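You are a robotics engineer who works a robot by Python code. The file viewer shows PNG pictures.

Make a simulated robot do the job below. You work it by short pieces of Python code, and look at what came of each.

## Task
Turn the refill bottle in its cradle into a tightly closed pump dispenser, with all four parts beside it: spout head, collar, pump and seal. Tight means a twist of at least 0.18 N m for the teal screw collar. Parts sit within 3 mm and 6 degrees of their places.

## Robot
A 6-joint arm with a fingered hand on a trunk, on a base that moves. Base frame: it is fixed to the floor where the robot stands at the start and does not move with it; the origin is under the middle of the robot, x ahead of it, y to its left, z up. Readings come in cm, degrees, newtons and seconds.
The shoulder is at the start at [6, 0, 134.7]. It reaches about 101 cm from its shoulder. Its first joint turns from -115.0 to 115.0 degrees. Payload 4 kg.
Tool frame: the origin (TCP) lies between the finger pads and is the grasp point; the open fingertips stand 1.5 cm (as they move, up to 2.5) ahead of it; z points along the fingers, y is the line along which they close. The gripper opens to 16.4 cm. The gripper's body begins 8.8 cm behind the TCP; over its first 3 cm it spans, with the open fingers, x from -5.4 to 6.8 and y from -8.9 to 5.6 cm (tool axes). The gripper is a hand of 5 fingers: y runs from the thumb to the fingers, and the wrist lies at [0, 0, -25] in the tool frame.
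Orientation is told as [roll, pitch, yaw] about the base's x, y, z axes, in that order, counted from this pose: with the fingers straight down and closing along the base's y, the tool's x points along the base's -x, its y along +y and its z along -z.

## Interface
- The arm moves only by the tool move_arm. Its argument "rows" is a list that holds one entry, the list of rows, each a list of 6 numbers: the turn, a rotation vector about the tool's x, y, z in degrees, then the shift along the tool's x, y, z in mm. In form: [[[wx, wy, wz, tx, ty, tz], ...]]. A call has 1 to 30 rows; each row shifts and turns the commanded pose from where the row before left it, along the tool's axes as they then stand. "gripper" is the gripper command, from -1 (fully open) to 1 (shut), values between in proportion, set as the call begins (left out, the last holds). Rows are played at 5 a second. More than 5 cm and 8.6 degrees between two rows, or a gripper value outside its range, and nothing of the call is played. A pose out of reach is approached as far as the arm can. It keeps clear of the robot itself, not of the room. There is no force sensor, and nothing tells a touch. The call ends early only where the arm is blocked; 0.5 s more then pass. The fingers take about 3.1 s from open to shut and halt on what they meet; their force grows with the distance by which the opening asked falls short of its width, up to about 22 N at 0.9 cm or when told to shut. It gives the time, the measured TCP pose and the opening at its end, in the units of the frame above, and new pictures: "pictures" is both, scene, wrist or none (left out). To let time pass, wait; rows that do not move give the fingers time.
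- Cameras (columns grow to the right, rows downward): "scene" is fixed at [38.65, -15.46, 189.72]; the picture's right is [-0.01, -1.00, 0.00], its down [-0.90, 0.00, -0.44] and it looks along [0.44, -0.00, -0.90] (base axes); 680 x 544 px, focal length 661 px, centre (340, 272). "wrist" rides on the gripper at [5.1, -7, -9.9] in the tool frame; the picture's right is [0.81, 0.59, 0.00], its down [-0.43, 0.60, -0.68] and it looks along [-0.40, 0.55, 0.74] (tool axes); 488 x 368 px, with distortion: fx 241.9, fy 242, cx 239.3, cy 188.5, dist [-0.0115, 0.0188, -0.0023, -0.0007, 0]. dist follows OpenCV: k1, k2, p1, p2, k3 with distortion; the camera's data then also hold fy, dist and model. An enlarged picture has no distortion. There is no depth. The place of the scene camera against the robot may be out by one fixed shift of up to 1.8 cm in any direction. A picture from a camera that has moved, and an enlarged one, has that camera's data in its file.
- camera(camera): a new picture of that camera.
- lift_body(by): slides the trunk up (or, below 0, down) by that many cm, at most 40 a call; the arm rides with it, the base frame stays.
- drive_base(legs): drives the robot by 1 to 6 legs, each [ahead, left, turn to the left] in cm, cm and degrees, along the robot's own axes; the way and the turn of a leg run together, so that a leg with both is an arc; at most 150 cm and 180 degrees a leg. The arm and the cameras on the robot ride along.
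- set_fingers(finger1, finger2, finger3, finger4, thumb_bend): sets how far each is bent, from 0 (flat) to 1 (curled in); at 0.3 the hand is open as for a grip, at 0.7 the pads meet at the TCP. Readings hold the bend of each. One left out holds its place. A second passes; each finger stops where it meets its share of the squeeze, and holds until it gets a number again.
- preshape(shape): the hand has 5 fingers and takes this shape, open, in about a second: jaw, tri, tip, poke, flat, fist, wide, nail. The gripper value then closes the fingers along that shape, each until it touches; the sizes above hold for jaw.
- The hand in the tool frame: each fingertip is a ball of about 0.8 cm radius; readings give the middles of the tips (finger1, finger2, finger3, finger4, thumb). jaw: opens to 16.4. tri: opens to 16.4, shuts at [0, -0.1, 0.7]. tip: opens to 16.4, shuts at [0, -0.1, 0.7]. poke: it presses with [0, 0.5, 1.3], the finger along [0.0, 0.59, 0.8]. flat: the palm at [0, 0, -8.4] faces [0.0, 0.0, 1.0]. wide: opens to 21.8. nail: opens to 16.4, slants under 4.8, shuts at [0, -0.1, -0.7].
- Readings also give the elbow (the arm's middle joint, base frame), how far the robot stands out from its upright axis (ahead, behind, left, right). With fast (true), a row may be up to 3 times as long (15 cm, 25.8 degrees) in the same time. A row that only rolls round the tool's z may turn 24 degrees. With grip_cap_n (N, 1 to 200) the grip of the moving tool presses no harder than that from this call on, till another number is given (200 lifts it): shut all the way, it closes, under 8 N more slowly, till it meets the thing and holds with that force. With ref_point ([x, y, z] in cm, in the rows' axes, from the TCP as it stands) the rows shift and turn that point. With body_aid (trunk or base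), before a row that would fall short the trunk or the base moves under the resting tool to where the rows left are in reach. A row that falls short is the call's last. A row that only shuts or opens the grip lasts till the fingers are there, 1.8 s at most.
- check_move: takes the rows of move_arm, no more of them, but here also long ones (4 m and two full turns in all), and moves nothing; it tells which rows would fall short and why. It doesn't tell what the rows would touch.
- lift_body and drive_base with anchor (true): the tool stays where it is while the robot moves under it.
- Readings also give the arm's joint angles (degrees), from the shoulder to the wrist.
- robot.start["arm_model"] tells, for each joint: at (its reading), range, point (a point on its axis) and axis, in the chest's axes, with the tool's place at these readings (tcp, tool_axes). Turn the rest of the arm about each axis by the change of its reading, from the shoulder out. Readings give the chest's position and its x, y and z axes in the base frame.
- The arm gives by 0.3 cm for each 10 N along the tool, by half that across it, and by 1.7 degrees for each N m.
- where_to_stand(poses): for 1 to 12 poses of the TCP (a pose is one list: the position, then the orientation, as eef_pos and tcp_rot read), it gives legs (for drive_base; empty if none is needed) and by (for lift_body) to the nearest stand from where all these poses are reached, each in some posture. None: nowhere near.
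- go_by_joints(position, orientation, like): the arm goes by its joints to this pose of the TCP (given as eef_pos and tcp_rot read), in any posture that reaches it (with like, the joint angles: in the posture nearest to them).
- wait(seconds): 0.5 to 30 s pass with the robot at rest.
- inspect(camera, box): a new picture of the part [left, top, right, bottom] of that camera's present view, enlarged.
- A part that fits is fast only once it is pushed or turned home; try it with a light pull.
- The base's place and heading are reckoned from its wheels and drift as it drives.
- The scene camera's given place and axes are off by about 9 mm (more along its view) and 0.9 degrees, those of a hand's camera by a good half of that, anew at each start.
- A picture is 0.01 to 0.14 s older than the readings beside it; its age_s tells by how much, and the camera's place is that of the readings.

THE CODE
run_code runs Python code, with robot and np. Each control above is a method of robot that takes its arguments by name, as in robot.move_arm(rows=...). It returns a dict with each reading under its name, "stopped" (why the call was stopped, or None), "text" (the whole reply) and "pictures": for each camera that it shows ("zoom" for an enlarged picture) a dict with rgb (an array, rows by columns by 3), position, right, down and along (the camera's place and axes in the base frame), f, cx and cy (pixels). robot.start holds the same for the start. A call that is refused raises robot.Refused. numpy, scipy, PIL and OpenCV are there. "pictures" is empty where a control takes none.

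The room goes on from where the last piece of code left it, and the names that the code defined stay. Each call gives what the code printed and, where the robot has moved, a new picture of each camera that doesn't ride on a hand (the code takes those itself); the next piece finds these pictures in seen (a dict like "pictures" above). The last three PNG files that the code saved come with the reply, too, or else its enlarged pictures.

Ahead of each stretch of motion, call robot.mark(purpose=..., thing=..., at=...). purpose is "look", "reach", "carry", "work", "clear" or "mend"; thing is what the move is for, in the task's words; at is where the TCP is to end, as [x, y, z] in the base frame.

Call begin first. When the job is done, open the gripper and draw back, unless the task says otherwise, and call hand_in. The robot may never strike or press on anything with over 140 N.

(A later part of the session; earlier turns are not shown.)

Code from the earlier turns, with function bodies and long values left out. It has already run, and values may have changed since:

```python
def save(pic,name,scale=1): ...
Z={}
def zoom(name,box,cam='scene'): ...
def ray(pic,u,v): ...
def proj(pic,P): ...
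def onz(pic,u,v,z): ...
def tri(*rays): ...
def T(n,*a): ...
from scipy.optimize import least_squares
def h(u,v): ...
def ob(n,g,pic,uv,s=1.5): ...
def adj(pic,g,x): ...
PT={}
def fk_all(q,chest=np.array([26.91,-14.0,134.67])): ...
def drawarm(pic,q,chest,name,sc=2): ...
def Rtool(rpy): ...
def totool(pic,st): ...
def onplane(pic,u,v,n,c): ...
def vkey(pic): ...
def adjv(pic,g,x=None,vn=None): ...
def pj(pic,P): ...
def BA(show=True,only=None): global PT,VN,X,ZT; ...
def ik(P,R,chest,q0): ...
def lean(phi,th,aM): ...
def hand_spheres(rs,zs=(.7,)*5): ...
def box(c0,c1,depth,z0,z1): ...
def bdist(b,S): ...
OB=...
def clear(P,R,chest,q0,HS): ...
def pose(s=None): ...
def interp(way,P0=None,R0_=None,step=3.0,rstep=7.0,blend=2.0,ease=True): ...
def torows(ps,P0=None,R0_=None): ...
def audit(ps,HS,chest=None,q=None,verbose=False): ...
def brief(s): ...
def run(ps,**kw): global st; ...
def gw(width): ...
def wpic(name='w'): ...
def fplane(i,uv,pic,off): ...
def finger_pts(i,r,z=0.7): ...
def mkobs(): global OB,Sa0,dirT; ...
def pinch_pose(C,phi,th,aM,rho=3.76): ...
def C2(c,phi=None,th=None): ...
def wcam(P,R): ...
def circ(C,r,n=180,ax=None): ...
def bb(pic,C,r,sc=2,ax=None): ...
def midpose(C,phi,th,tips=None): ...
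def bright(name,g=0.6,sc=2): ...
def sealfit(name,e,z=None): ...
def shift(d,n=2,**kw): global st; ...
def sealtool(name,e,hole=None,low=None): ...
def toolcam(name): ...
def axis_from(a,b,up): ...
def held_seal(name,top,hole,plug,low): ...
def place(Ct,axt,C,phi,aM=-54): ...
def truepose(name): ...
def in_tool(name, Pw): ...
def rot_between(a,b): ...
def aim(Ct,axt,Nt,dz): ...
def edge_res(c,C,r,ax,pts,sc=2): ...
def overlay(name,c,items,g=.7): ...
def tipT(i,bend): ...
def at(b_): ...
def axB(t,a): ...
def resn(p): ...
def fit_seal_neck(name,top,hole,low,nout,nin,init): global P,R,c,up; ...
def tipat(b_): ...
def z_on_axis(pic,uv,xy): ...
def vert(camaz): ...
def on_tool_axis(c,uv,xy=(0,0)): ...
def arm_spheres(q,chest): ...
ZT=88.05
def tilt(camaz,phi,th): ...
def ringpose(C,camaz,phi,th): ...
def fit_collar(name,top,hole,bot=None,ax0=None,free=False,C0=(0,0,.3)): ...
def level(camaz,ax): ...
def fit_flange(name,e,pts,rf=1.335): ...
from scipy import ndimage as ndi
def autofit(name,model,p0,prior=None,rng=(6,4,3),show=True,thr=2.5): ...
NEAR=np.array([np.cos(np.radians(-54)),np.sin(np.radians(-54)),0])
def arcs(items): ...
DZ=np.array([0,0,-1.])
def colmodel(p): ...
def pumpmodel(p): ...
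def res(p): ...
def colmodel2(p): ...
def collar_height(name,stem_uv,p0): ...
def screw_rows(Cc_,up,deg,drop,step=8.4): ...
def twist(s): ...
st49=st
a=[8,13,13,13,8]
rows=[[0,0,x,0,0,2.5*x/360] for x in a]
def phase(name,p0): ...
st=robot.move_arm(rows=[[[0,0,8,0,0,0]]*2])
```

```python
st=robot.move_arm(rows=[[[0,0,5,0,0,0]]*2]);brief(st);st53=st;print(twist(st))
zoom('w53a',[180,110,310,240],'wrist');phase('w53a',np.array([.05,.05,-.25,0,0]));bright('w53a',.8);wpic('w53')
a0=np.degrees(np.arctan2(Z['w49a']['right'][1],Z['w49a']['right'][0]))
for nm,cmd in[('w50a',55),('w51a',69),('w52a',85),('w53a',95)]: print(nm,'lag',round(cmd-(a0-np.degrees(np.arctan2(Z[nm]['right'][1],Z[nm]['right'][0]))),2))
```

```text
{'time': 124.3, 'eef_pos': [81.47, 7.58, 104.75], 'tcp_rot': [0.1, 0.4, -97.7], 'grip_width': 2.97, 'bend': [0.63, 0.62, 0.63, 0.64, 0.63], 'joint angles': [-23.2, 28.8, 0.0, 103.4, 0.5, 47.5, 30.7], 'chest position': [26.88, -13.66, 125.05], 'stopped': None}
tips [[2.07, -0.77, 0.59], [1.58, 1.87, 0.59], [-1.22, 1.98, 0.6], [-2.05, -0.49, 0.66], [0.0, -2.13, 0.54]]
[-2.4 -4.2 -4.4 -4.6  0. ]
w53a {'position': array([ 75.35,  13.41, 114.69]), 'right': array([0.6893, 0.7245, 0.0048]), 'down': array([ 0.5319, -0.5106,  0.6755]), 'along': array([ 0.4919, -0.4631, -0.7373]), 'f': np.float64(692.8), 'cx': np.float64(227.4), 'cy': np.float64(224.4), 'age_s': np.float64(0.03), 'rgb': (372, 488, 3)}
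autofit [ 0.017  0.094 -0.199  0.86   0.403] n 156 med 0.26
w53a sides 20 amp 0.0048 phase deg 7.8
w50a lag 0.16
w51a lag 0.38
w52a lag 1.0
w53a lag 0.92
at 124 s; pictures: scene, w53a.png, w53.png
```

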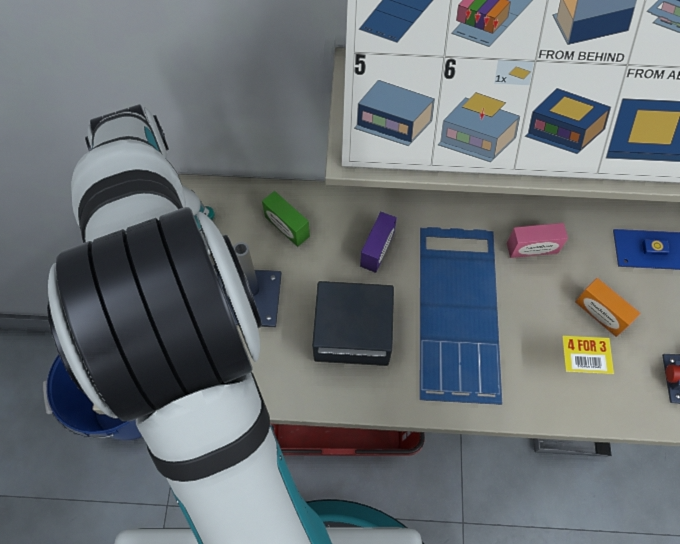

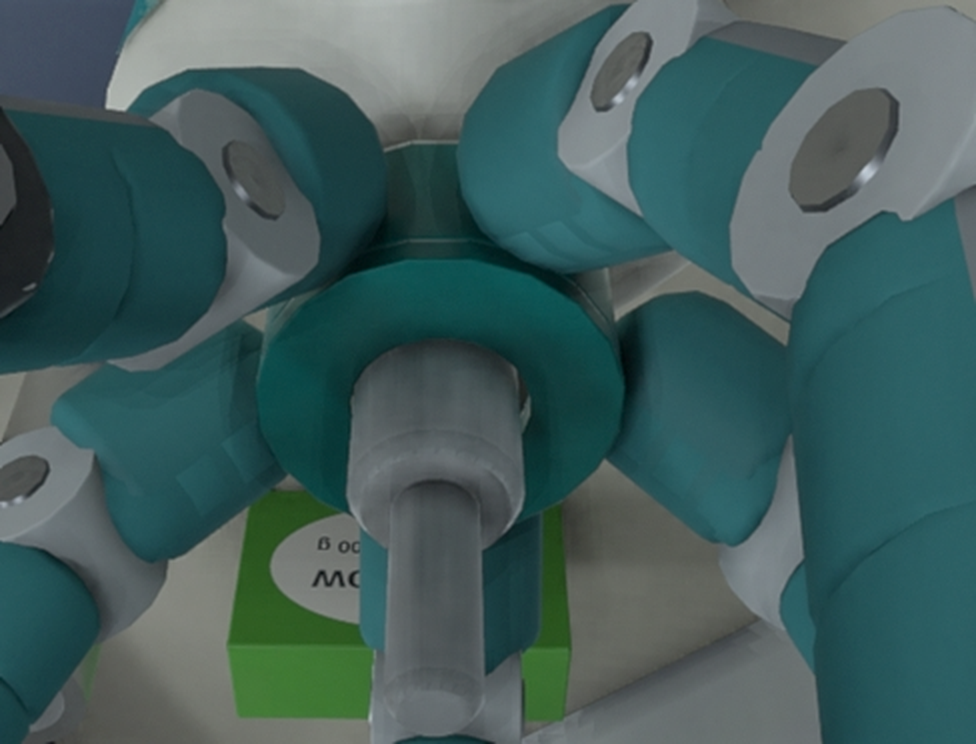

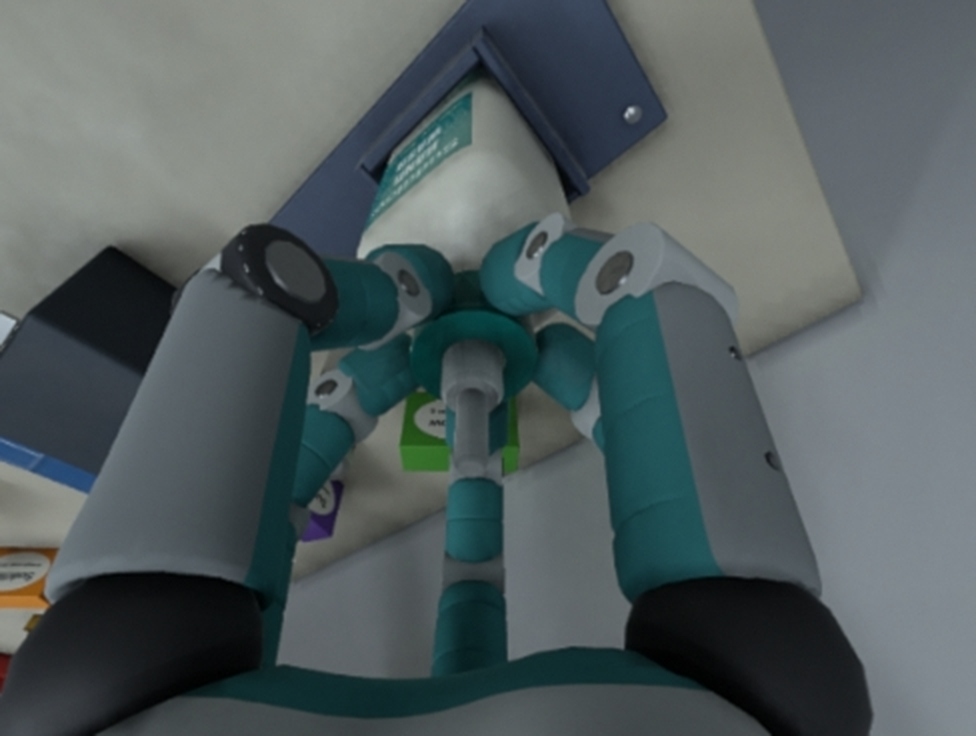

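```python
st=robot.move_arm(rows=[[[0,0,8,0,0,0]]*3]);brief(st);st54=st;print(twist(st))
zoom('w54a',[180,110,310,240],'wrist');phase('w54a',np.array([.05,.05,-.25,0,0]));bright('w54a',.8);wpic('w54')
for nm,cmd in[('w54a',119)]: print(nm,'lag',round(cmd-(a0-np.degrees(np.arctan2(Z[nm]['right'][1],Z[nm]['right'][0]))),2),'joints lag',round(cmd-86.55-st['joint angles'][0]-st['joint angles'][6],2))
```

```text
{'time': 125.3, 'eef_pos': [81.56, 7.61, 104.68], 'tcp_rot': [-0.1, 0.2, -121.1], 'grip_width': 2.98, 'bend': [0.64, 0.63, 0.63, 0.64, 0.63], 'joint angles': [-23.4, 29.0, 0.0, 103.1, 0.3, 47.7, 54.4], 'chest position': [26.88, -13.68, 125.04], 'stopped': None}
tips [[2.01, -0.74, 0.55], [1.65, 1.67, 0.59], [-1.09, 2.07, 0.57], [-2.05, -0.49, 0.66], [-0.05, -2.01, 0.52]]
[-2.2 -8.7 -8.2 -4.6 -1.4]
w54a {'position': array([ 78.35,  15.45, 114.74]), 'right': array([0.9215, 0.3883, 0.0014]), 'down': array([ 0.2855, -0.6799,  0.6754]), 'along': array([ 0.2632, -0.622 , -0.7375]), 'f': np.float64(692.8), 'cx': np.float64(227.4), 'cy': np.float64(224.4), 'age_s': np.float64(0.014), 'rgb': (372, 488, 3)}
autofit [-0.006  0.083 -0.198  0.41   0.437] n 156 med 0.3
w54a sides 20 amp 0.0015 phase deg -1.8
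w54a lag 1.34 joints lag 1.45
at 125 s; pictures: scene, w54a.png, w54.png
```

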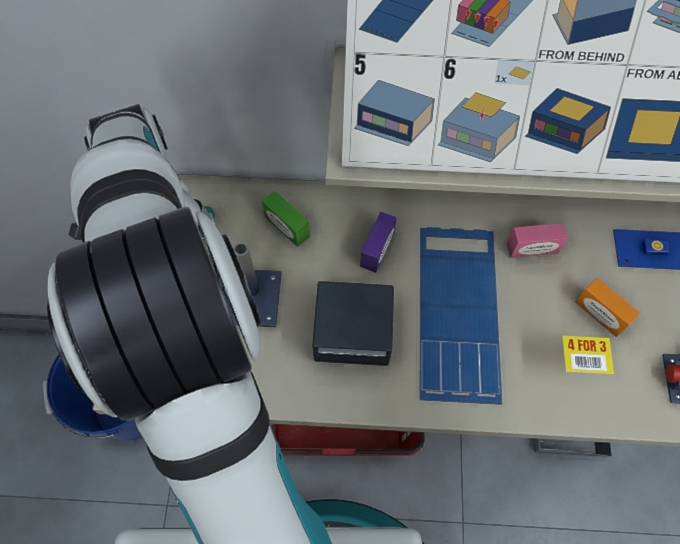

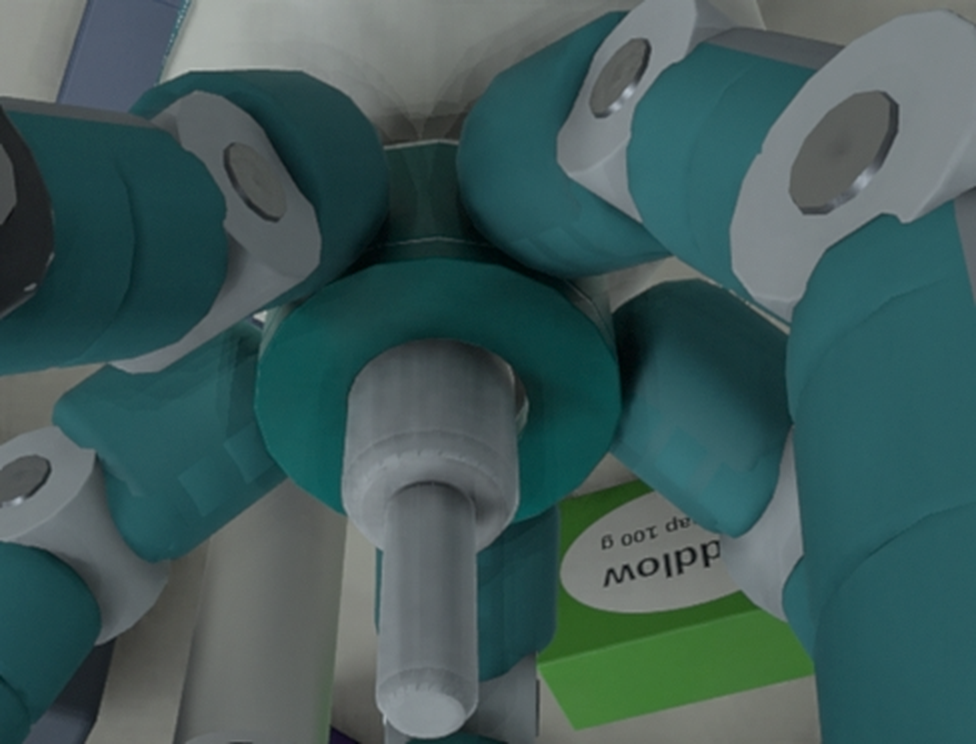

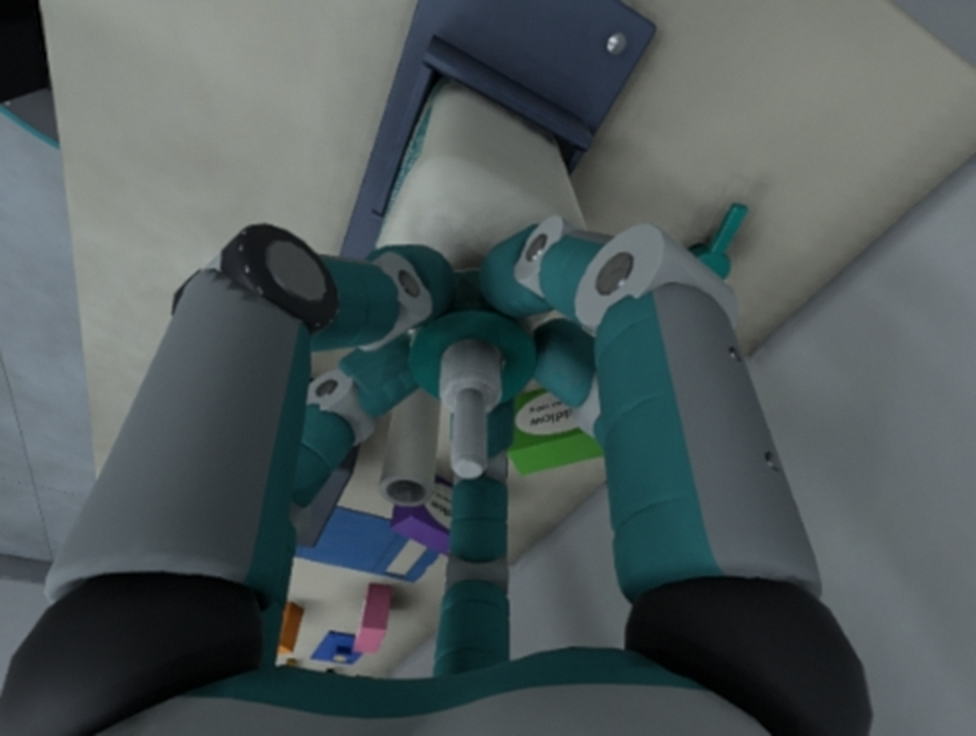

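```python
Sb=adjv(Z['b'],'s');SP=PT['spout'].copy();nz=onz(Sb,115,226,SP[2]-.2);azN=np.degrees(np.arctan2(*(nz-SP)[1::-1]));print(SP,nz,azN)
OB['pump']=box([81.15,8.0],[81.15,7.15],.85,ZT,108.5);OB['collar']=box([79.8,9.4],[79.8,5.8],3.6,ZT,105.1);OB['bottle']=box([77.8,11.6],[77.4,3.9],7.9,ZT,101.8)
P,R=pose();HSo=hand_spheres([3.1]*5)
way=[(P+[0,0,.5],None,.25),(P+[0,0,3],None,1.5),(P+[.5,0,6.2],vert(125),2),([88,7.4,110],vert(175),3),([94.5,7.1,104],vert(215),3),(SP+[0,0,4.8],vert(azN+144),2.5)]
ps=interp(way,rstep=8.2,blend=1.5);audit(ps,HSo,verbose=True)
```

```text
[96.50954366  7.08686632 89.98766544] [95.65565671 10.92527678 89.78766544] 102.54170656245114
[ 81.6   7.6 104.8] [-23.  29.   0. 103.   0.  48.  54.] 0.0 {'pump': 1.65, 'holder': 3.63, 'collar': -0.22, 'bottle': 1.45}
[ 81.6   7.6 105.1] [-23.  29.   0. 103.   0.  48.  54.] 0.0 {'pump': 1.65, 'holder': 3.76, 'collar': -0.22, 'bottle': 1.71}
[ 81.6   7.6 105.8] [-23.  28.   0. 103.   0.  49.  54.] 0.0 {'pump': 1.65, 'collar': -0.22, 'bottle': 2.49}
[ 81.6   7.6 107.2] [-23.  27.   0. 102.   0.  51.  54.] 0.0 {'pump': 1.63, 'collar': 0.72, 'bottle': 3.9}
[ 81.8   7.6 109. ] [-23.  26.   0. 101.   0.  53.  50.] 0.0 {'pump': 1.5, 'collar': 2.34}
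[ 82.2   7.6 110.4] [-23.  25.   0. 100.   0.  55.  42.] 0.0 {'pump': 1.49, 'collar': 3.81}
[ 83.    7.6 110.7] [-23.  26.   0.  98.   0.  56.  34.] 0.0 {'pump': 1.13}
[ 83.9   7.5 110.6] [-23.  27.   0.  96.   0.  56.  26.] 0.0 {'pump': 0.61, 'collar': 3.97}
[ 84.8   7.5 110.5] [-22.  28.   0.  95.   0.  57.  18.] 0.0 {'pump': 0.43, 'collar': 3.83}
[ 85.8   7.5 110.3] [-22.  30.   0.  93.   0.  57.   9.] 0.0 {'pump': 0.55, 'collar': 3.69}
[ 86.7   7.4 110.2] [-21.  31.   0.  91.   0.  58.   1.] 0.0 {'pump': 1.33, 'collar': 3.57}
[ 87.7   7.4 110. ] [-21.  33.   0.  89.   0.  59.  -7.] 0.0 {'pump': 2.29, 'collar': 3.61}
[ 88.8   7.4 109.3] [-21.  35.   0.  87.   0.  59. -15.] 0.0 {'pump': 3.13, 'collar': 3.66}
[ 90.1   7.3 108.1] [-20.  37.   0.  84.   0.  59. -24.] 0.0 {'pump': 3.35, 'collar': 3.62}
[ 91.3   7.2 106.9] [-20.  40.   0.  81.   0.  59. -32.] 0.0 {'pump': 3.7, 'collar': 3.57}
[ 92.6   7.2 105.7] [-19.  43.   0.  79.   0.  59. -40.] 0.0 {}
[ 93.8   7.1 104.5] [-19.  46.   0.  76.   0.  59. -48.] 0.0 {}
[ 94.7   7.1 102.8] [-19.  48.   0.  73.   0.  58. -57.] 0.0 {}
[ 95.3   7.1 100.5] [-18.  51.   0.  72.   0.  57. -65.] 0.0 {'wall': 3.73, 'bottle': 3.87}
[95.8  7.1 98.2] [-18.  54.   0.  71.   0.  56. -73.] 0.0 {'wall': 2.98, 'bottle': 3.9}
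[96.3  7.1 95.9] [-18.  57.   0.  69.   0.  55. -81.] 0.0 {'wall': 2.34}
[96.5  7.1 94.8] [-18.  58.   0.  68.   0.  54. -85.] 0.0 {'wall': 2.06}
22 rows; clear {'wall': 2.06, 'table': 5.2, 'green': 5.06, 'pump': 0.43, 'holder': 3.63, 'collar': -0.22, 'bottle': 1.45} qmin [-23.  25.   0.  68.   0.  48. -85.] qmax [-18.  58.   0. 103.   0.  59.  54.] qend [-18.  58.   0.  68.   0.  54. -85.]
at 125 s; pictures: none, as the robot has not moved
```

```python
way=[(P+[0,0,.5],None,.25),(P+[0,0,3],None,1.5),(P+[.3,0,7.3],vert(128),2),([88,7.4,111.3],vert(170),3),([94.5,7.1,104],vert(212),3),(SP+[0,0,4.6],vert(azN+144),2.5)]
ps=interp(way,rstep=8.2,blend=1.5);audit(ps,HSo)
robot.mark(purpose='clear',thing='collar',at=np.round(P+[0,0,7.3],1).tolist())
rows=torows(ps);k=6
st=robot.move_arm(rows=[rows[:k]],gripper=gw(4.6));brief(st)
zoom('w55a',[185,70,295,170],'wrist');bright('w55a',.9);st55=st
robot.mark(purpose='reach',thing='spout head',at=np.round(ps[-1][0],1).tolist())
st=robot.move_arm(rows=[rows[k:]]);brief(st);st56=st
wpic('w56');zoom('w56a',[170,70,310,200],'wrist');bright('w56a',.8)
```

```text
22 rows; clear {'wall': 2.06, 'table': 5.0, 'green': 5.0, 'pump': 1.58, 'holder': 3.63, 'collar': -0.22, 'bottle': 1.45} qmin [-23.  24.   0.  68.   0.  48. -85.] qmax [-18.  58.   0. 103.   0.  60.  54.] qend [-18.  58.   0.  68.   0.  54. -85.]
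{'time': 126.9, 'eef_pos': [81.79, 7.61, 110.99], 'tcp_rot': [0.0, 0.2, -110.9], 'grip_width': 4.67, 'bend': [0.59, 0.59, 0.59, 0.59, 0.58], 'joint angles': [-23.2, 23.8, 0.0, 100.8, 0.3, 55.1, 44.1], 'chest position': [26.91, -13.68, 125.04], 'stopped': None}
tips [[2.86, -0.89, 0.73], [1.84, 2.53, 0.68], [-1.82, 2.49, 0.79], [-2.95, -0.98, 0.65], [-0.06, -3.04, 0.5]]
w55a {'position': array([ 77.19,  14.75, 120.8 ]), 'right': array([0.8371, 0.547 , 0.0035]), 'down': array([ 0.4013, -0.6186,  0.6755]), 'along': array([ 0.3717, -0.564 , -0.7374]), 'f': np.float64(902.9), 'cx': np.float64(241.2), 'cy': np.float64(441.2), 'age_s': np.float64(0.015), 'rgb': (372, 488, 3)}
{'time': 130.5, 'eef_pos': [96.59, 6.74, 94.75], 'tcp_rot': [-0.1, 0.0, 11.1], 'grip_width': 4.67, 'bend': [0.59, 0.59, 0.59, 0.59, 0.58], 'joint angles': [-17.6, 57.6, 0.0, 68.6, -0.1, 53.7, -83.2], 'chest position': [27.07, -13.68, 125.11], 'stopped': None}
tips [[2.86, -0.89, 0.73], [1.84, 2.53, 0.68], [-1.82, 2.49, 0.79], [-2.95, -0.98, 0.65], [-0.06, -3.04, 0.5]]
w56a {'position': array([ 93.19,  -1.12, 104.7 ]), 'right': array([-0.907 ,  0.4213, -0.0017]), 'down': array([0.3089, 0.6678, 0.6772]), 'along': array([ 0.2864,  0.6137, -0.7358]), 'f': np.float64(694.1), 'cx': np.float64(241.8), 'cy': np.float64(339.2), 'age_s': np.float64(0.017), 'rgb': (372, 488, 3)}
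at 130 s; pictures: scene, w55a.png, w56.png, w56a.png
```

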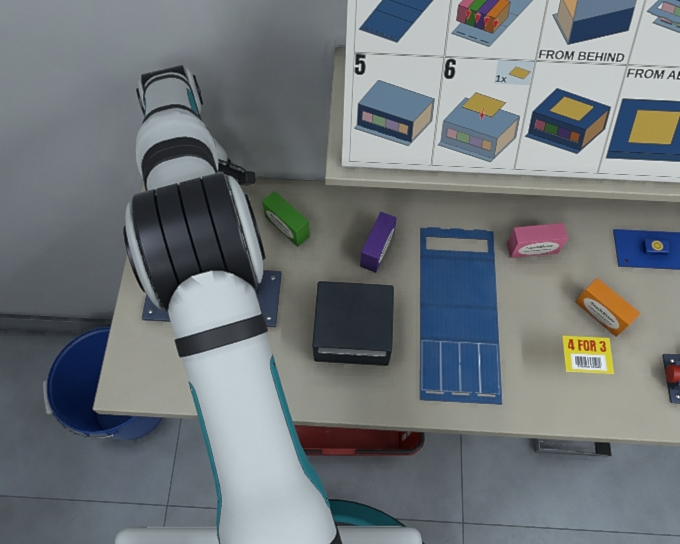

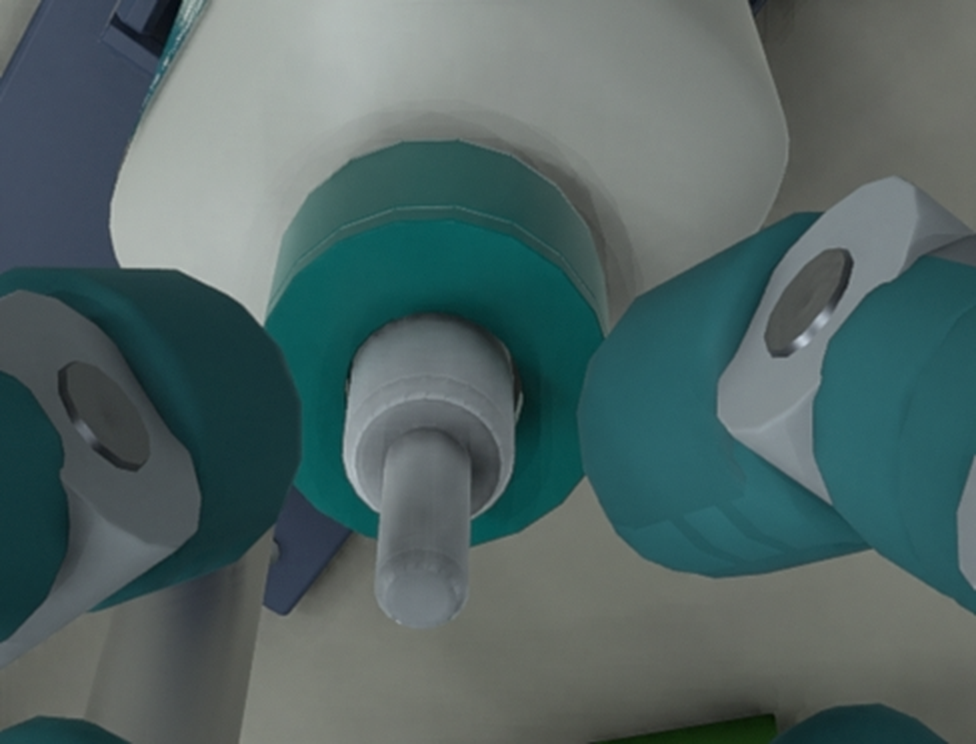

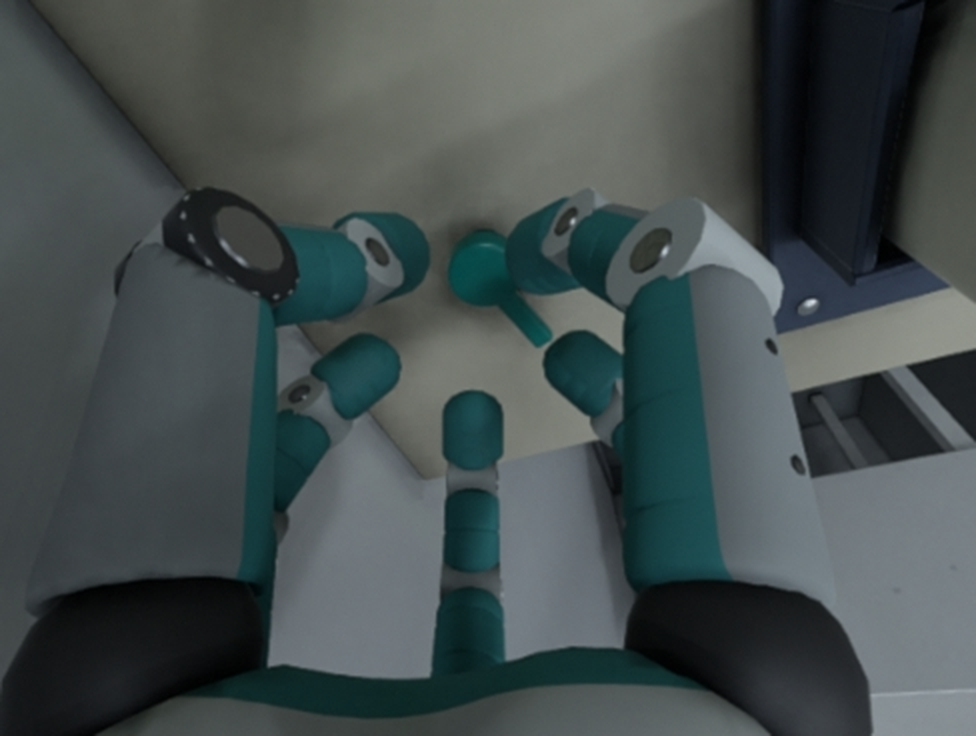

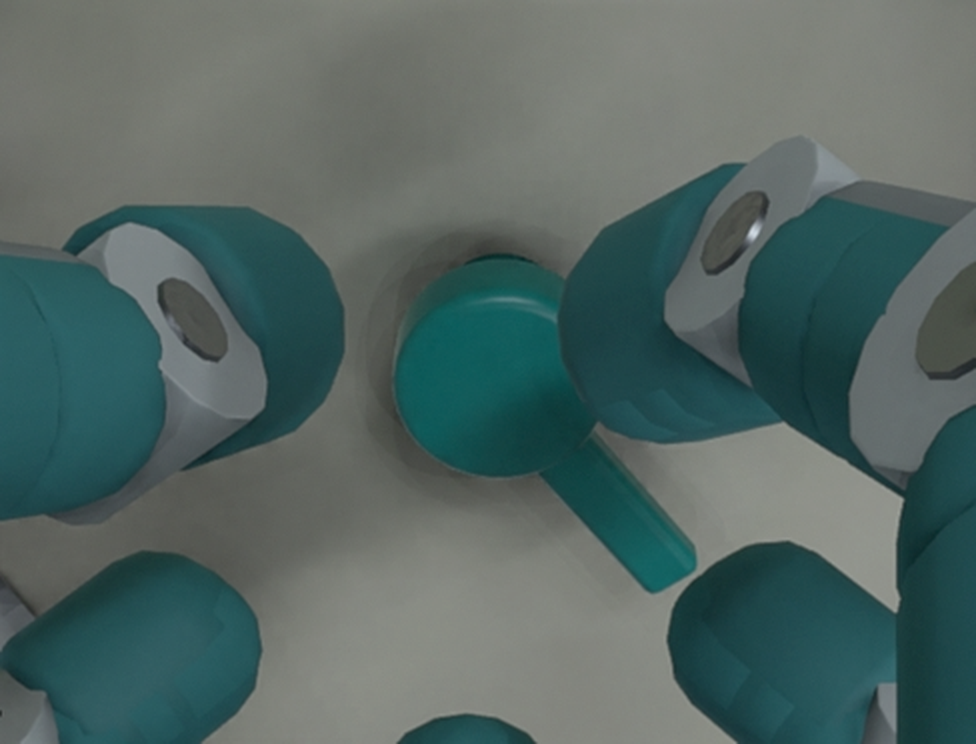

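```python
print(Z['w56'].keys()); print(Z['w56a'].keys())
bright('w56a',1.0)
```

```text
dict_keys(['position', 'right', 'down', 'along', 'f', 'cx', 'cy', 'fy', 'dist', 'model', 'age_s', 'rgb'])
dict_keys(['position', 'right', 'down', 'along', 'f', 'cx', 'cy', 'age_s', 'rgb'])
at 130 s; pictures: w56a.png
```

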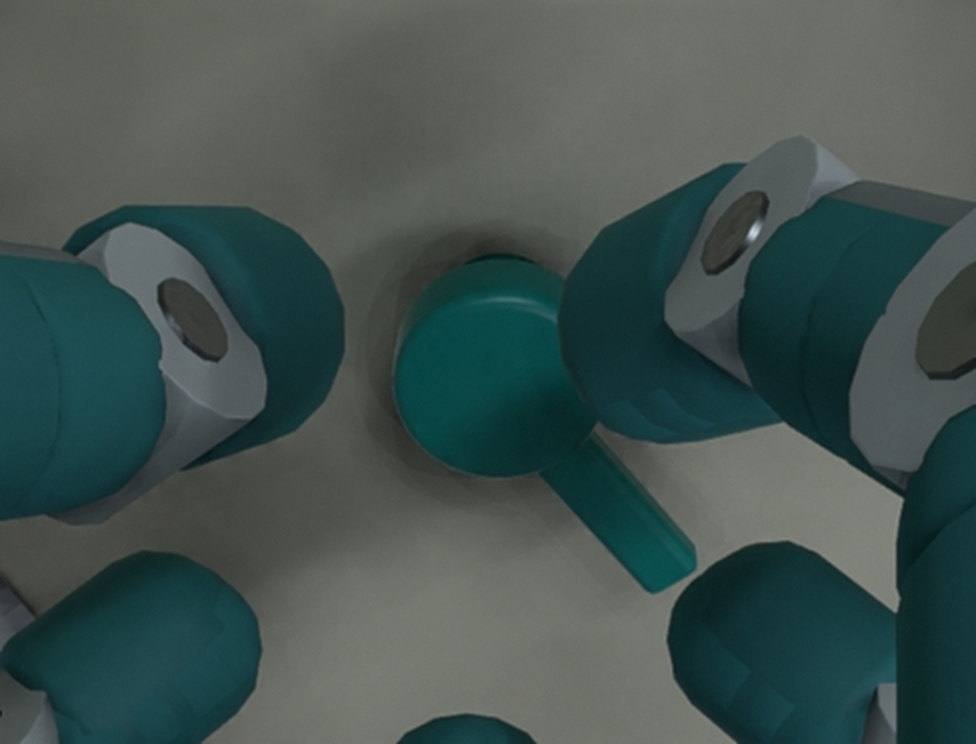

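```python
c=toolcam('w56a');P,R=truepose('w56a');Pm,Rm=pose()
print(P,Pm,DZ,NEAR,R.T@np.array([0,0,1.]))
up=R.T@np.array([0,0,1.])
def spm(p):
    # p: x,y,z(top, tool), r, thickness
    C=np.array(p[:3])
    return arcs([(C,p[3],up,-180,180,120),(C-p[4]*up,p[3],up,-45,45,30)])
for zt in (4.6,4.75,4.9):
    def res(p):
        C=np.array([p[0],p[1],zt]);b=bb(c,C,p[2],ax=up);b2=bb(c,C-p[3]*up,p[2],ax=up)
        pts=[(395,375),(402,415),(425,450),(460,472),(500,478),(540,472),(575,450),(592,428)]
        return np.r_[edge_res(c,C,p[2],up,pts),b2[2]-257,0.3*((b[0]+b[1])/2-499)]
    o=least_squares(res,[0,0,1.35,1.0]);print(zt,np.round(o.x,3),np.round(o.fun,1),np.round(P+R@np.array([o.x[0],o.x[1],zt]),2),np.round(Pm+Rm@np.array([o.x[0],o.x[1],zt]),2))
print({k:v for k,v in st.items() if k not in('text','pictures')})
print(SP,azN)
bright('w55a',.9)
bright('w56',.9)
```

```text
[96.86493703  6.71804397 94.7964701 ] [96.59  6.74 94.75] [ 0.  0. -1.] [ 0.58778525 -0.80901699  0.        ] [-0.00112337 -0.00132486 -0.99999849]
4.6 [0.135 0.44  1.276 0.979] [-1.2  1.6  0.5 -0.7  0.1 -1.  -0.   0.7 -0.   0.2] [96.65  7.12 90.2 ] [96.37  7.14 90.15]
4.75 [0.081 0.514 1.289 0.989] [-1.2  1.6  0.5 -0.7  0.1 -1.  -0.   0.7  0.   0.2] [96.69  7.2  90.05] [96.41  7.22 90.  ]
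4.9 [0.027 0.588 1.302 0.999] [-1.2  1.6  0.5 -0.7  0.1 -1.  -0.   0.7 -0.   0.2] [96.73  7.28 89.9 ] [96.45  7.3  89.85]
{'stopped': None, 'time': 130.5, 'eef_pos': [96.59, 6.74, 94.75], 'tcp_rot': [-0.1, 0.0, 11.1], 'grip_width': 4.67, 'shape': 'jaw', 'bend': [0.59, 0.59, 0.59, 0.59, 0.58], 'fingertips': [[2.86, -0.89, 0.73], [1.84, 2.53, 0.68], [-1.82, 2.49, 0.79], [-2.95, -0.98, 0.65], [-0.06, -3.04, 0.5]], 'joint angles': [-17.6, 57.6, 0.0, 68.6, -0.1, 53.7, -83.2], 'elbow': [62.83, -4.02, 140.65], "joints allow a turn about the tool's z of": [250.0, -90.0], 'trunk travel left (down, up)': [-78.0, 21.0], 'robot x, y, heading': [26.35, -13.8, 0.2], 'stands out': [77.2, 33.1, 31.9, 31.8], 'chest position': [27.07, -13.68, 125.11], 'chest axes': [[1.0, 0.003, -0.0021], [-0.003, 1.0, -0.0016], [0.0021, 0.0016, 1.0]]}
[96.50954366  7.08686632 89.98766544] 102.54170656245114
at 130 s; pictures: w55a.png, w56.png
```

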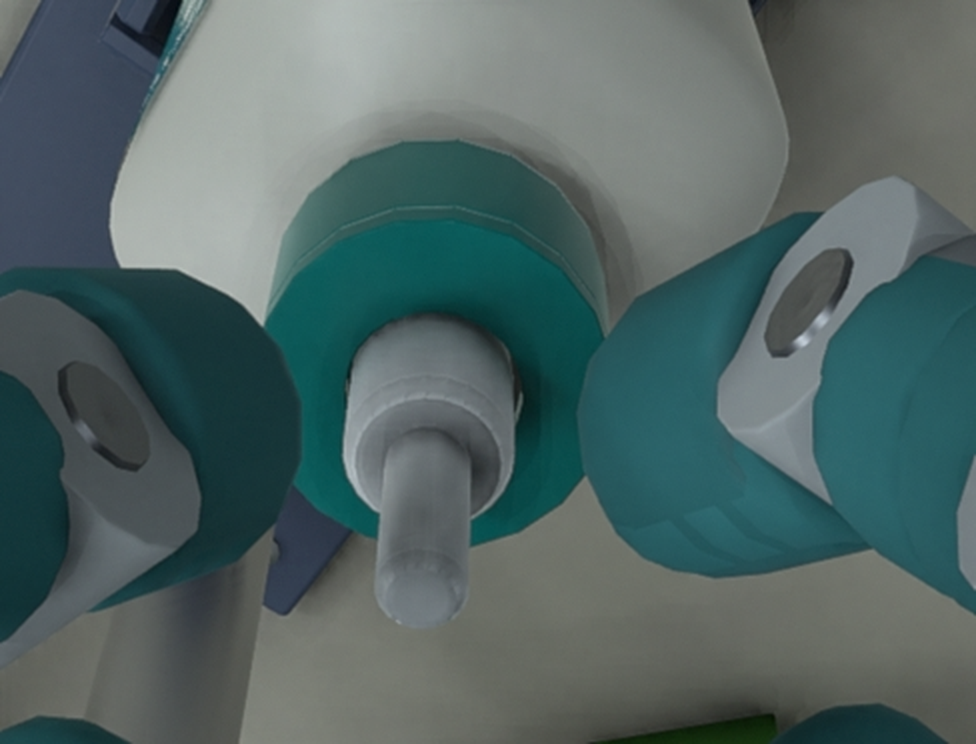

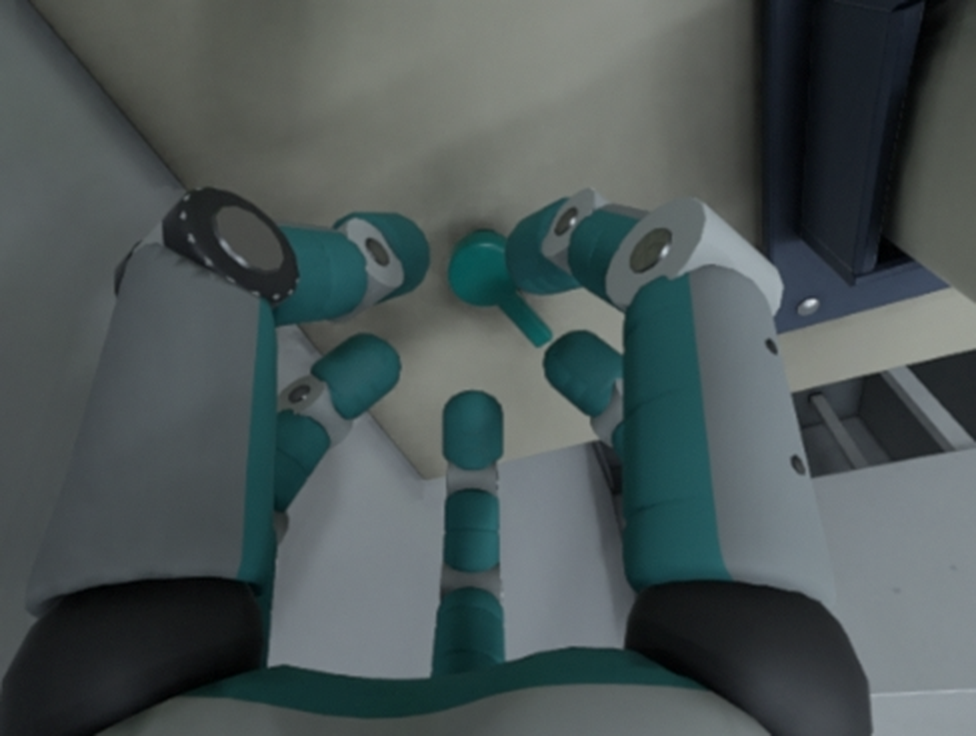

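```python
def on_z(c,uv,z):
    o,d=ray(c,*h(*uv));t=(z-o[2])/d[2];return o+t*d
for z in (4.75,4.9,5.1,5.3):
    A=[on_z(c,uv,z) for uv in [(541,472),(652,593),(596,432),(695,545),(696,568),(675,580)]]
    print(z,np.round(A,2)[:,:2].tolist(),np.degrees(np.arctan2(*(A[1]-A[0])[1::-1])),np.degrees(np.arctan2(*(A[3]-A[2])[1::-1])))
zoom('w56b',[222,105,292,180],'wrist')
print([k for k in Z.keys()])
```

```text
4.75 [[-0.19, 1.8], [-0.09, 4.37], [0.72, 1.71], [0.82, 4.0], [0.63, 4.35], [0.28, 4.36]] 87.93321066019035 87.59820216960904
4.9 [[-0.24, 1.88], [-0.15, 4.49], [0.67, 1.79], [0.77, 4.11], [0.58, 4.46], [0.23, 4.47]] 87.93321066019033 87.59820216960902
5.1 [[-0.32, 2.0], [-0.22, 4.64], [0.61, 1.91], [0.71, 4.25], [0.51, 4.61], [0.16, 4.62]] 87.93321066019031 87.59820216960904
5.3 [[-0.39, 2.12], [-0.3, 4.79], [0.55, 2.02], [0.65, 4.4], [0.45, 4.76], [0.1, 4.77]] 87.93321066019033 87.59820216960902
w56b {'position': array([ 93.19,  -1.12, 104.7 ]), 'right': array([-0.907 ,  0.4213, -0.0017]), 'down': array([0.3089, 0.6678, 0.6772]), 'along': array([ 0.2864,  0.6137, -0.7358]), 'f': np.float64(1202.2), 'cx': np.float64(155.9), 'cy': np.float64(414.3), 'age_s': np.float64(0.017), 'rgb': (372, 488, 3)}
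['a', 'b', 'c', 'wz', 'wz2', 'z1', 'z2', 'shelfL', 'col', 'hand', 'w1a', 'w1b', 'w1c', 'f3', 'sealz', 'w2a', 'w2b', 's2', 'w3', 's3', 'w3a', 'w4', 'w5', 'w5a', 'w6', 'w6a', 'w7', 'w7a', 'w8', 'w8a', 'w9', 'w9a', 'w10a', 'w11a', 'w12a', 'w13', 'w13a', 'w14', 'w14a', 's14', 'w15a', 's15', 'w16a', 'w17a', 's17', 'w18a', 's18', 'w19a', 's19', 'w20a', 'w21a', 'w22a', 'w23a', 's23', 'w23', 'w24a', 's24', 'w25a', 's25', 'w26a', 'w26b', 's26', 'w27', 'w27a', 's27', 'w28a', 'w29a', 'w30', 'w30a', 'w31a', 'w31b', 'w32a', 'w33a', 'w33b', 'w34b', 'w35a', 'w36', 'w36a', 's36', 'w37a', 'w38a', 'w39', 'w39a', 'w39b', 'w40a', 'w41a', 'w42a', 'w43a', 'w44a', 'w45a', 'w46a', 'w47a', 'w48a', 'w48', 'w49a', 'w50a', 'w50', 'w51a', 'w51', 'w52a', 'w53a', 'w53', 'w54a', 'w54', 'w55a', 'w56', 'w56a', 'w56b']
at 130 s; pictures: w56b.png
```

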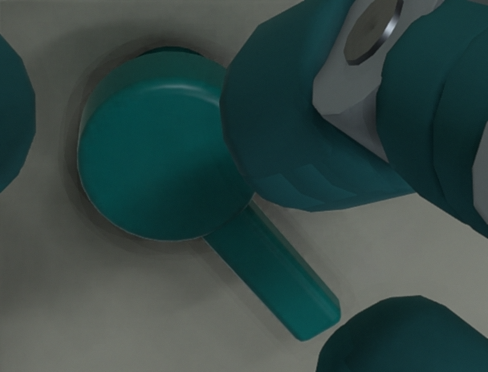

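```python
P,R=pose()
tgt=P+R@np.array([0.08,0.5,4.35])
robot.mark(purpose='reach',thing='spout head',at=[round(float(x),1) for x in tgt])
rows=[[0,0,-1.0,0.4,2.5,8],[0,0,-1.2,0.4,2.5,14],[0,0,0,0,0,13],[0,0,0,0,0,8.5]]
st=robot.move_arm(rows=[rows]);brief(st)
zoom('w57a',[180,120,300,240],'wrist');bright('w57a',.9)
```

```text
{'time': 131.6, 'eef_pos': [96.47, 7.16, 90.39], 'tcp_rot': [0.0, -0.3, 13.4], 'grip_width': 4.67, 'bend': [0.59, 0.59, 0.59, 0.59, 0.58], 'joint angles': [-18.1, 62.1, 0.0, 67.2, 0.0, 50.3, -85.2], 'chest position': [27.1, -13.67, 125.11], 'stopped': None}
tips [[2.86, -0.89, 0.73], [1.84, 2.53, 0.68], [-1.82, 2.49, 0.79], [-2.95, -0.98, 0.65], [-0.06, -3.04, 0.5]]
w57a {'position': array([ 93.28,  -0.7 , 100.27]), 'right': array([-0.9238,  0.383 , -0.0048]), 'down': array([0.2782, 0.6792, 0.6792]), 'along': array([ 0.2633,  0.626 , -0.734 ]), 'f': np.float64(750.5), 'cx': np.float64(241.6), 'cy': np.float64(212.0), 'age_s': np.float64(0.034), 'rgb': (372, 488, 3)}
at 132 s; pictures: scene, w57a.png
```

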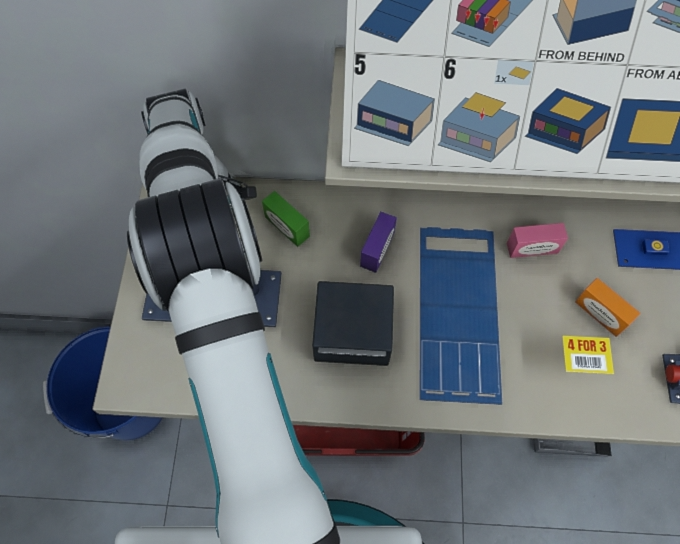

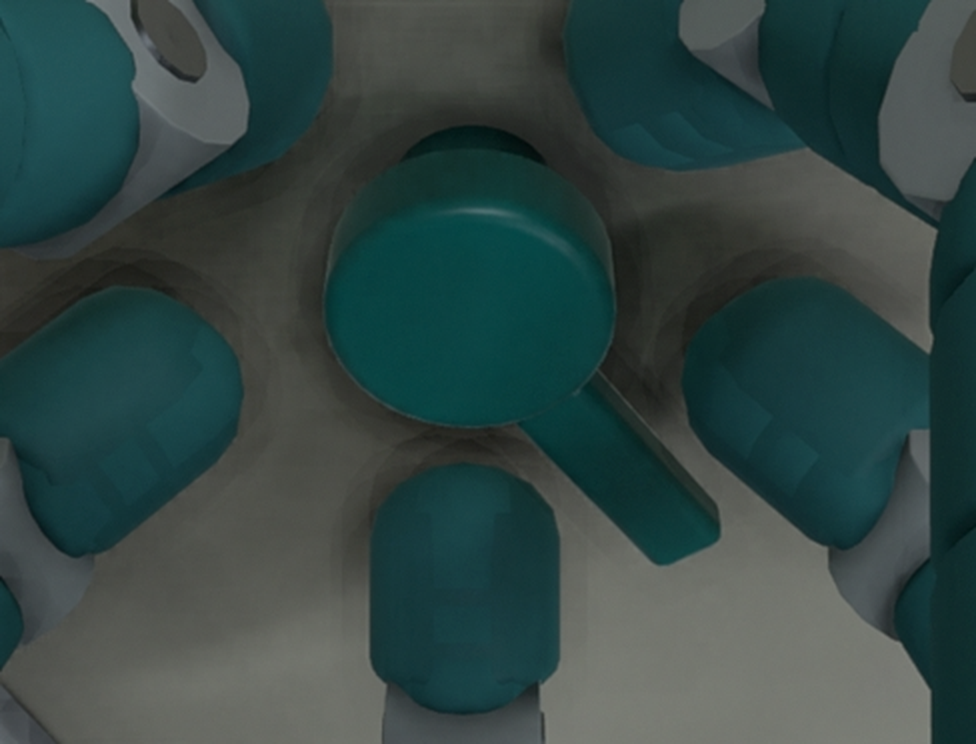

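```python
c=toolcam('w57a');P,R=truepose('w57a');up=R.T@np.array([0,0,1.]);print(P,up)
cA=toolcam('w56a');upA=truepose('w56a')[1].T@np.array([0,0,1.])
ptsB=[(324,300),(333,347),(365,390),(420,419),(470,427),(520,421),(575,392),(603,353),(615,305)]
ptsA=[(395,375),(402,415),(425,450),(460,472),(500,478),(540,472),(575,450),(592,428)]
def res(p):
    C=np.array(p[:3]);r,t=p[3],p[4];CA=np.array([p[5],p[6],p[2]+4.35])
    return np.r_[edge_res(c,C,r,up,ptsB),bb(c,C-t*up,r,ax=up)[2]-149,edge_res(cA,CA,r,upA,ptsA),bb(cA,CA-t*upA,r,ax=upA)[2]-257]
o=least_squares(res,[0,0,.4,1.3,1,0.08,.5]);print(np.round(o.x,3),np.round(o.fun,1))
HD=o.x.copy()
C=HD[:3]
def res2(p):
    return edge_res(c,C-p[0]*up,p[1],up,[(402,160),(420,141),(445,129),(474,126),(505,131),(530,144),(546,164)])
o2=least_squares(res2,[2,.75]);print('socket',np.round(o2.x,3),np.round(o2.fun,1))
for z in (C[2],C[2]+.15,C[2]+.3):
    A=[on_z(c,uv,z) for uv in [(519,422),(660,565),(577,393),(719,540)]]
    print(np.round(z,2),np.round(A,2)[:,:2].tolist(),np.degrees(np.arctan2(*(A[1]-A[0])[1::-1])))
```

```text
[96.66224129  7.29737447 90.38959285] [-0.00514644 -0.00096997 -0.99998629]
[ 0.114 -0.022  0.443  1.318  0.829  0.097  0.511] [-1.5  1.2  0.4  0.1 -0.6 -1.  -0.   2.3 -2.  -0.8  0.5  1.9 -0.1 -1.6 -0.7 -1.3  0.5  2.1  1.3]
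socket [2.005 0.822] [ 0.4 -0.  -0.1  0.7 -0.1 -1.   0.1]
0.44 [[-0.25, 1.27], [-0.24, 3.84], [0.42, 1.29], [0.47, 3.87]] 89.85738378373796
0.59 [[-0.33, 1.38], [-0.32, 4.0], [0.35, 1.4], [0.4, 4.02]] 89.85738378373796
0.74 [[-0.41, 1.5], [-0.4, 4.15], [0.28, 1.52], [0.33, 4.17]] 89.85738378373794
at 132 s; pictures: none, as the robot has not moved
```

```python
st=robot.move_arm(rows=[[[0,0,0,0.7,0,0.3],[0,0,0,0,0,0],[0,0,0,0,0,0],[0,0,0,0,0,0]]],gripper=gw(1.5),grip_cap_n=12);brief(st)
zoom('w58a',[180,120,300,240],'wrist');bright('w58a',.9)
```

```text
{'time': 133.4, 'eef_pos': [96.45, 7.22, 90.35], 'tcp_rot': [0.0, -0.3, 13.4], 'grip_width': 2.31, 'bend': [0.65, 0.65, 0.65, 0.65, 0.64], 'joint angles': [-18.0, 62.1, 0.0, 67.4, 0.0, 50.1, -85.2], 'chest position': [27.08, -13.67, 125.11], 'stopped': None}
tips [[1.74, -0.6, 0.62], [1.12, 1.41, 0.58], [-1.14, 1.46, 0.58], [-1.78, -0.63, 0.56], [-0.01, -1.91, 0.6]]
w58a {'position': array([ 93.21,  -0.68, 100.21]), 'right': array([-0.9231,  0.3846, -0.0057]), 'down': array([0.2783, 0.6781, 0.6802]), 'along': array([ 0.2654,  0.6264, -0.733 ]), 'f': np.float64(750.5), 'cx': np.float64(241.6), 'cy': np.float64(212.0), 'age_s': np.float64(0.035), 'rgb': (372, 488, 3)}
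at 133 s; pictures: scene, w58a.png
```

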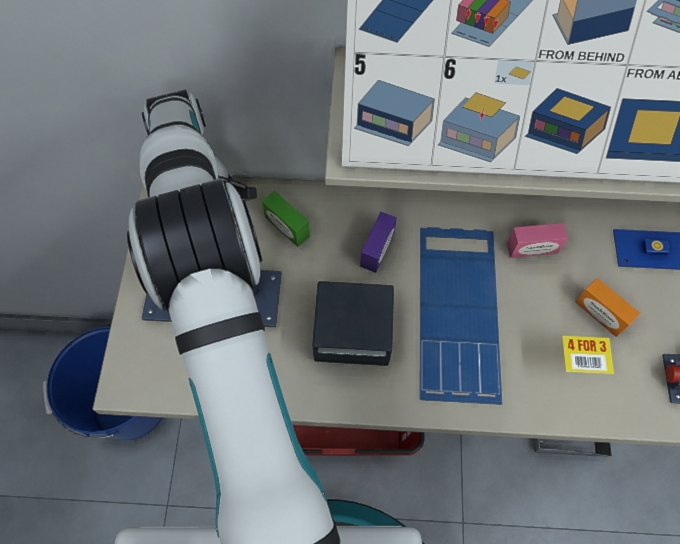

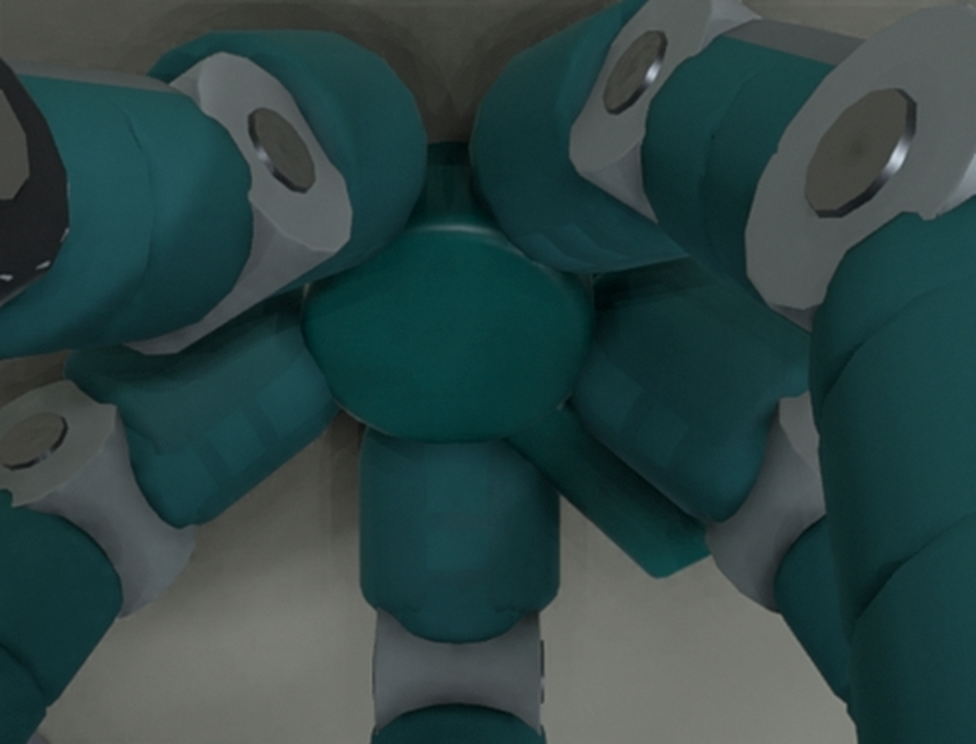

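```python
zoom('w58b',[205,125,265,170],'wrist');bright('w58b',.6)
c=toolcam('w58a');P,R=truepose('w58a');up=R.T@np.array([0,0,1.]);print(P,up)
ptsB=[(303,322),(312,368),(340,405),(395,434),(450,442),(500,437),(560,406),(584,368),(594,320)]
def res(p):
    C=np.array(p[:3])
    return np.r_[edge_res(c,C,HD[3],up,ptsB),bb(c,C-HD[4]*up,HD[3],ax=up)[2]-163,bb(c,C-2.005*up,.822,ax=up)[2]-142]
o=least_squares(res,[0,0,.4]);print(np.round(o.x,3),np.round(o.fun,1))
print(OB)
```

```text
w58b {'position': array([ 93.21,  -0.68, 100.21]), 'right': array([-0.9231,  0.3846, -0.0057]), 'down': array([0.2783, 0.6781, 0.6802]), 'along': array([ 0.2654,  0.6264, -0.733 ]), 'f': np.float64(1969.7), 'cx': np.float64(279.0), 'cy': np.float64(519.2), 'age_s': np.float64(0.035), 'rgb': (372, 488, 3)}
[96.61962531  7.32163913 90.34246604] [-0.00676532 -0.00032345 -0.99997706]
[-0.075 -0.086  0.271] [ 0.2 -0.1 -1.   0.1  0.9 -0.4 -0.9  2.3 -1.8  1.6 -2. ]
{'shelf': {'c': array([ 93.51081313, -54.80447498, 127.1       ]), 'R': array([[-0.05080151,  0.99870877,  0.        ],
       [-0.99870877, -0.05080151,  0.        ],
       [ 0.        ,  0.        ,  1.        ]]), 'h': array([40. , 12.5,  7.9])}, 'wall': {'c': array([109.3320232 , -13.26832899, 100.        ]), 'R': array([[-0.05080151,  0.99870877,  0.        ],
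       [-0.99870877, -0.05080151,  0.        ],
       [ 0.        ,  0.        ,  1.        ]]), 'h': array([ 80.,   5., 100.])}, 'pink': {'c': array([ 90.81669214, -49.25438743,  90.75040973]), 'R': array([[ 0.10903895,  0.99403748,  0.        ],
       [-0.99403748,  0.10903895,  0.        ],
       [ 0.        ,  0.        ,  1.        ]]), 'h': array([4.18479521, 1.435     , 2.70040973])}, 'table': {'c': array([ 83.46383602, -26.34420655,  86.55      ]), 'R': array([[-0.05376826,  0.99855344,  0.        ],
       [-0.99855344, -0.05376826,  0.        ],
       [ 0.        ,  0.        ,  1.        ]]), 'h': array([65.09416256, 25.        ,  1.5       ])}, 'purple': {'c': array([ 90.3258005 , -22.47073378,  90.75040973]), 'R': array([[ 0.9180922 ,  0.39636689,  0.        ],
       [-0.39636689,  0.9180922 ,  0.        ],
       [ 0.        ,  0.        ,  1.        ]]), 'h': array([4.1198147 , 1.45      , 2.70040973])}, 'black': {'c': array([ 74.72552081, -18.54629924,  91.8294278 ]), 'R': array([[-0.02466765,  0.99969571,  0.        ],
       [-0.99969571, -0.02466765,  0.        ],
       [ 0.        ,  0.        ,  1.        ]]), 'h': array([5.81750945, 6.        , 3.60172739])}, 'orange': {'c': array([ 78.26077122, -58.94010128,  90.75040973]), 'R': array([[-0.77849666,  0.62764874,  0.        ],
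       [-0.62764874, -0.77849666,  0.        ],
       [ 0.        ,  0.        ,  1.        ]]), 'h': array([4.25      , 1.45      , 2.70040973])}, 'green': {'c': array([94.69750577, -6.85636263, 90.75040973]), 'R': array([[-0.69663813,  0.71742269,  0.        ],
       [-0.71742269, -0.69663813,  0.        ],
       [ 0.        ,  0.        ,  1.        ]]), 'h': array([4.1302675 , 1.45      , 2.70040973])}, 'card': {'c': array([ 69.0972243 , -52.98629019,  91.81681682]), 'R': array([[-0.0407437 ,  0.99916963,  0.        ],
       [-0.99916963, -0.0407437 ,  0.        ],
       [ 0.        ,  0.        ,  1.        ]]), 'h': array([3.50693182, 2.75      , 3.76681682])}, 'pump': {'c': array([81.575     ,  7.575     , 98.31935547]), 'R': array([[ 0.,  1.,  0.],
       [-1.,  0.,  0.],
       [ 0.,  0.,  1.]]), 'h': array([ 0.425     ,  0.425     , 10.18064453])}, 'holder': {'c': array([82.3  , -1.6  , 95.725]), 'R': array([[ 0.,  1.,  0.],
       [-1.,  0.,  0.],
       [ 0.,  0.,  1.]]), 'h': array([1.   , 1.   , 7.675])}, 'collar': {'c': array([81.6       ,  7.6       , 96.61935547]), 'R': array([[ 0.,  1.,  0.],
       [-1.,  0.,  0.],
       [ 0.,  0.,  1.]]), 'h': array([1.8       , 1.8       , 8.48064453])}, 'bottle': {'c': array([81.54468103,  7.54508151, 94.96935547]), 'R': array([[-0.0518781 ,  0.99865342,  0.        ],
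       [-0.99865342, -0.0518781 ,  0.        ],
       [ 0.        ,  0.        ,  1.        ]]), 'h': array([3.85519131, 3.95      , 6.83064453])}}
at 133 s; pictures: w58b.png
```

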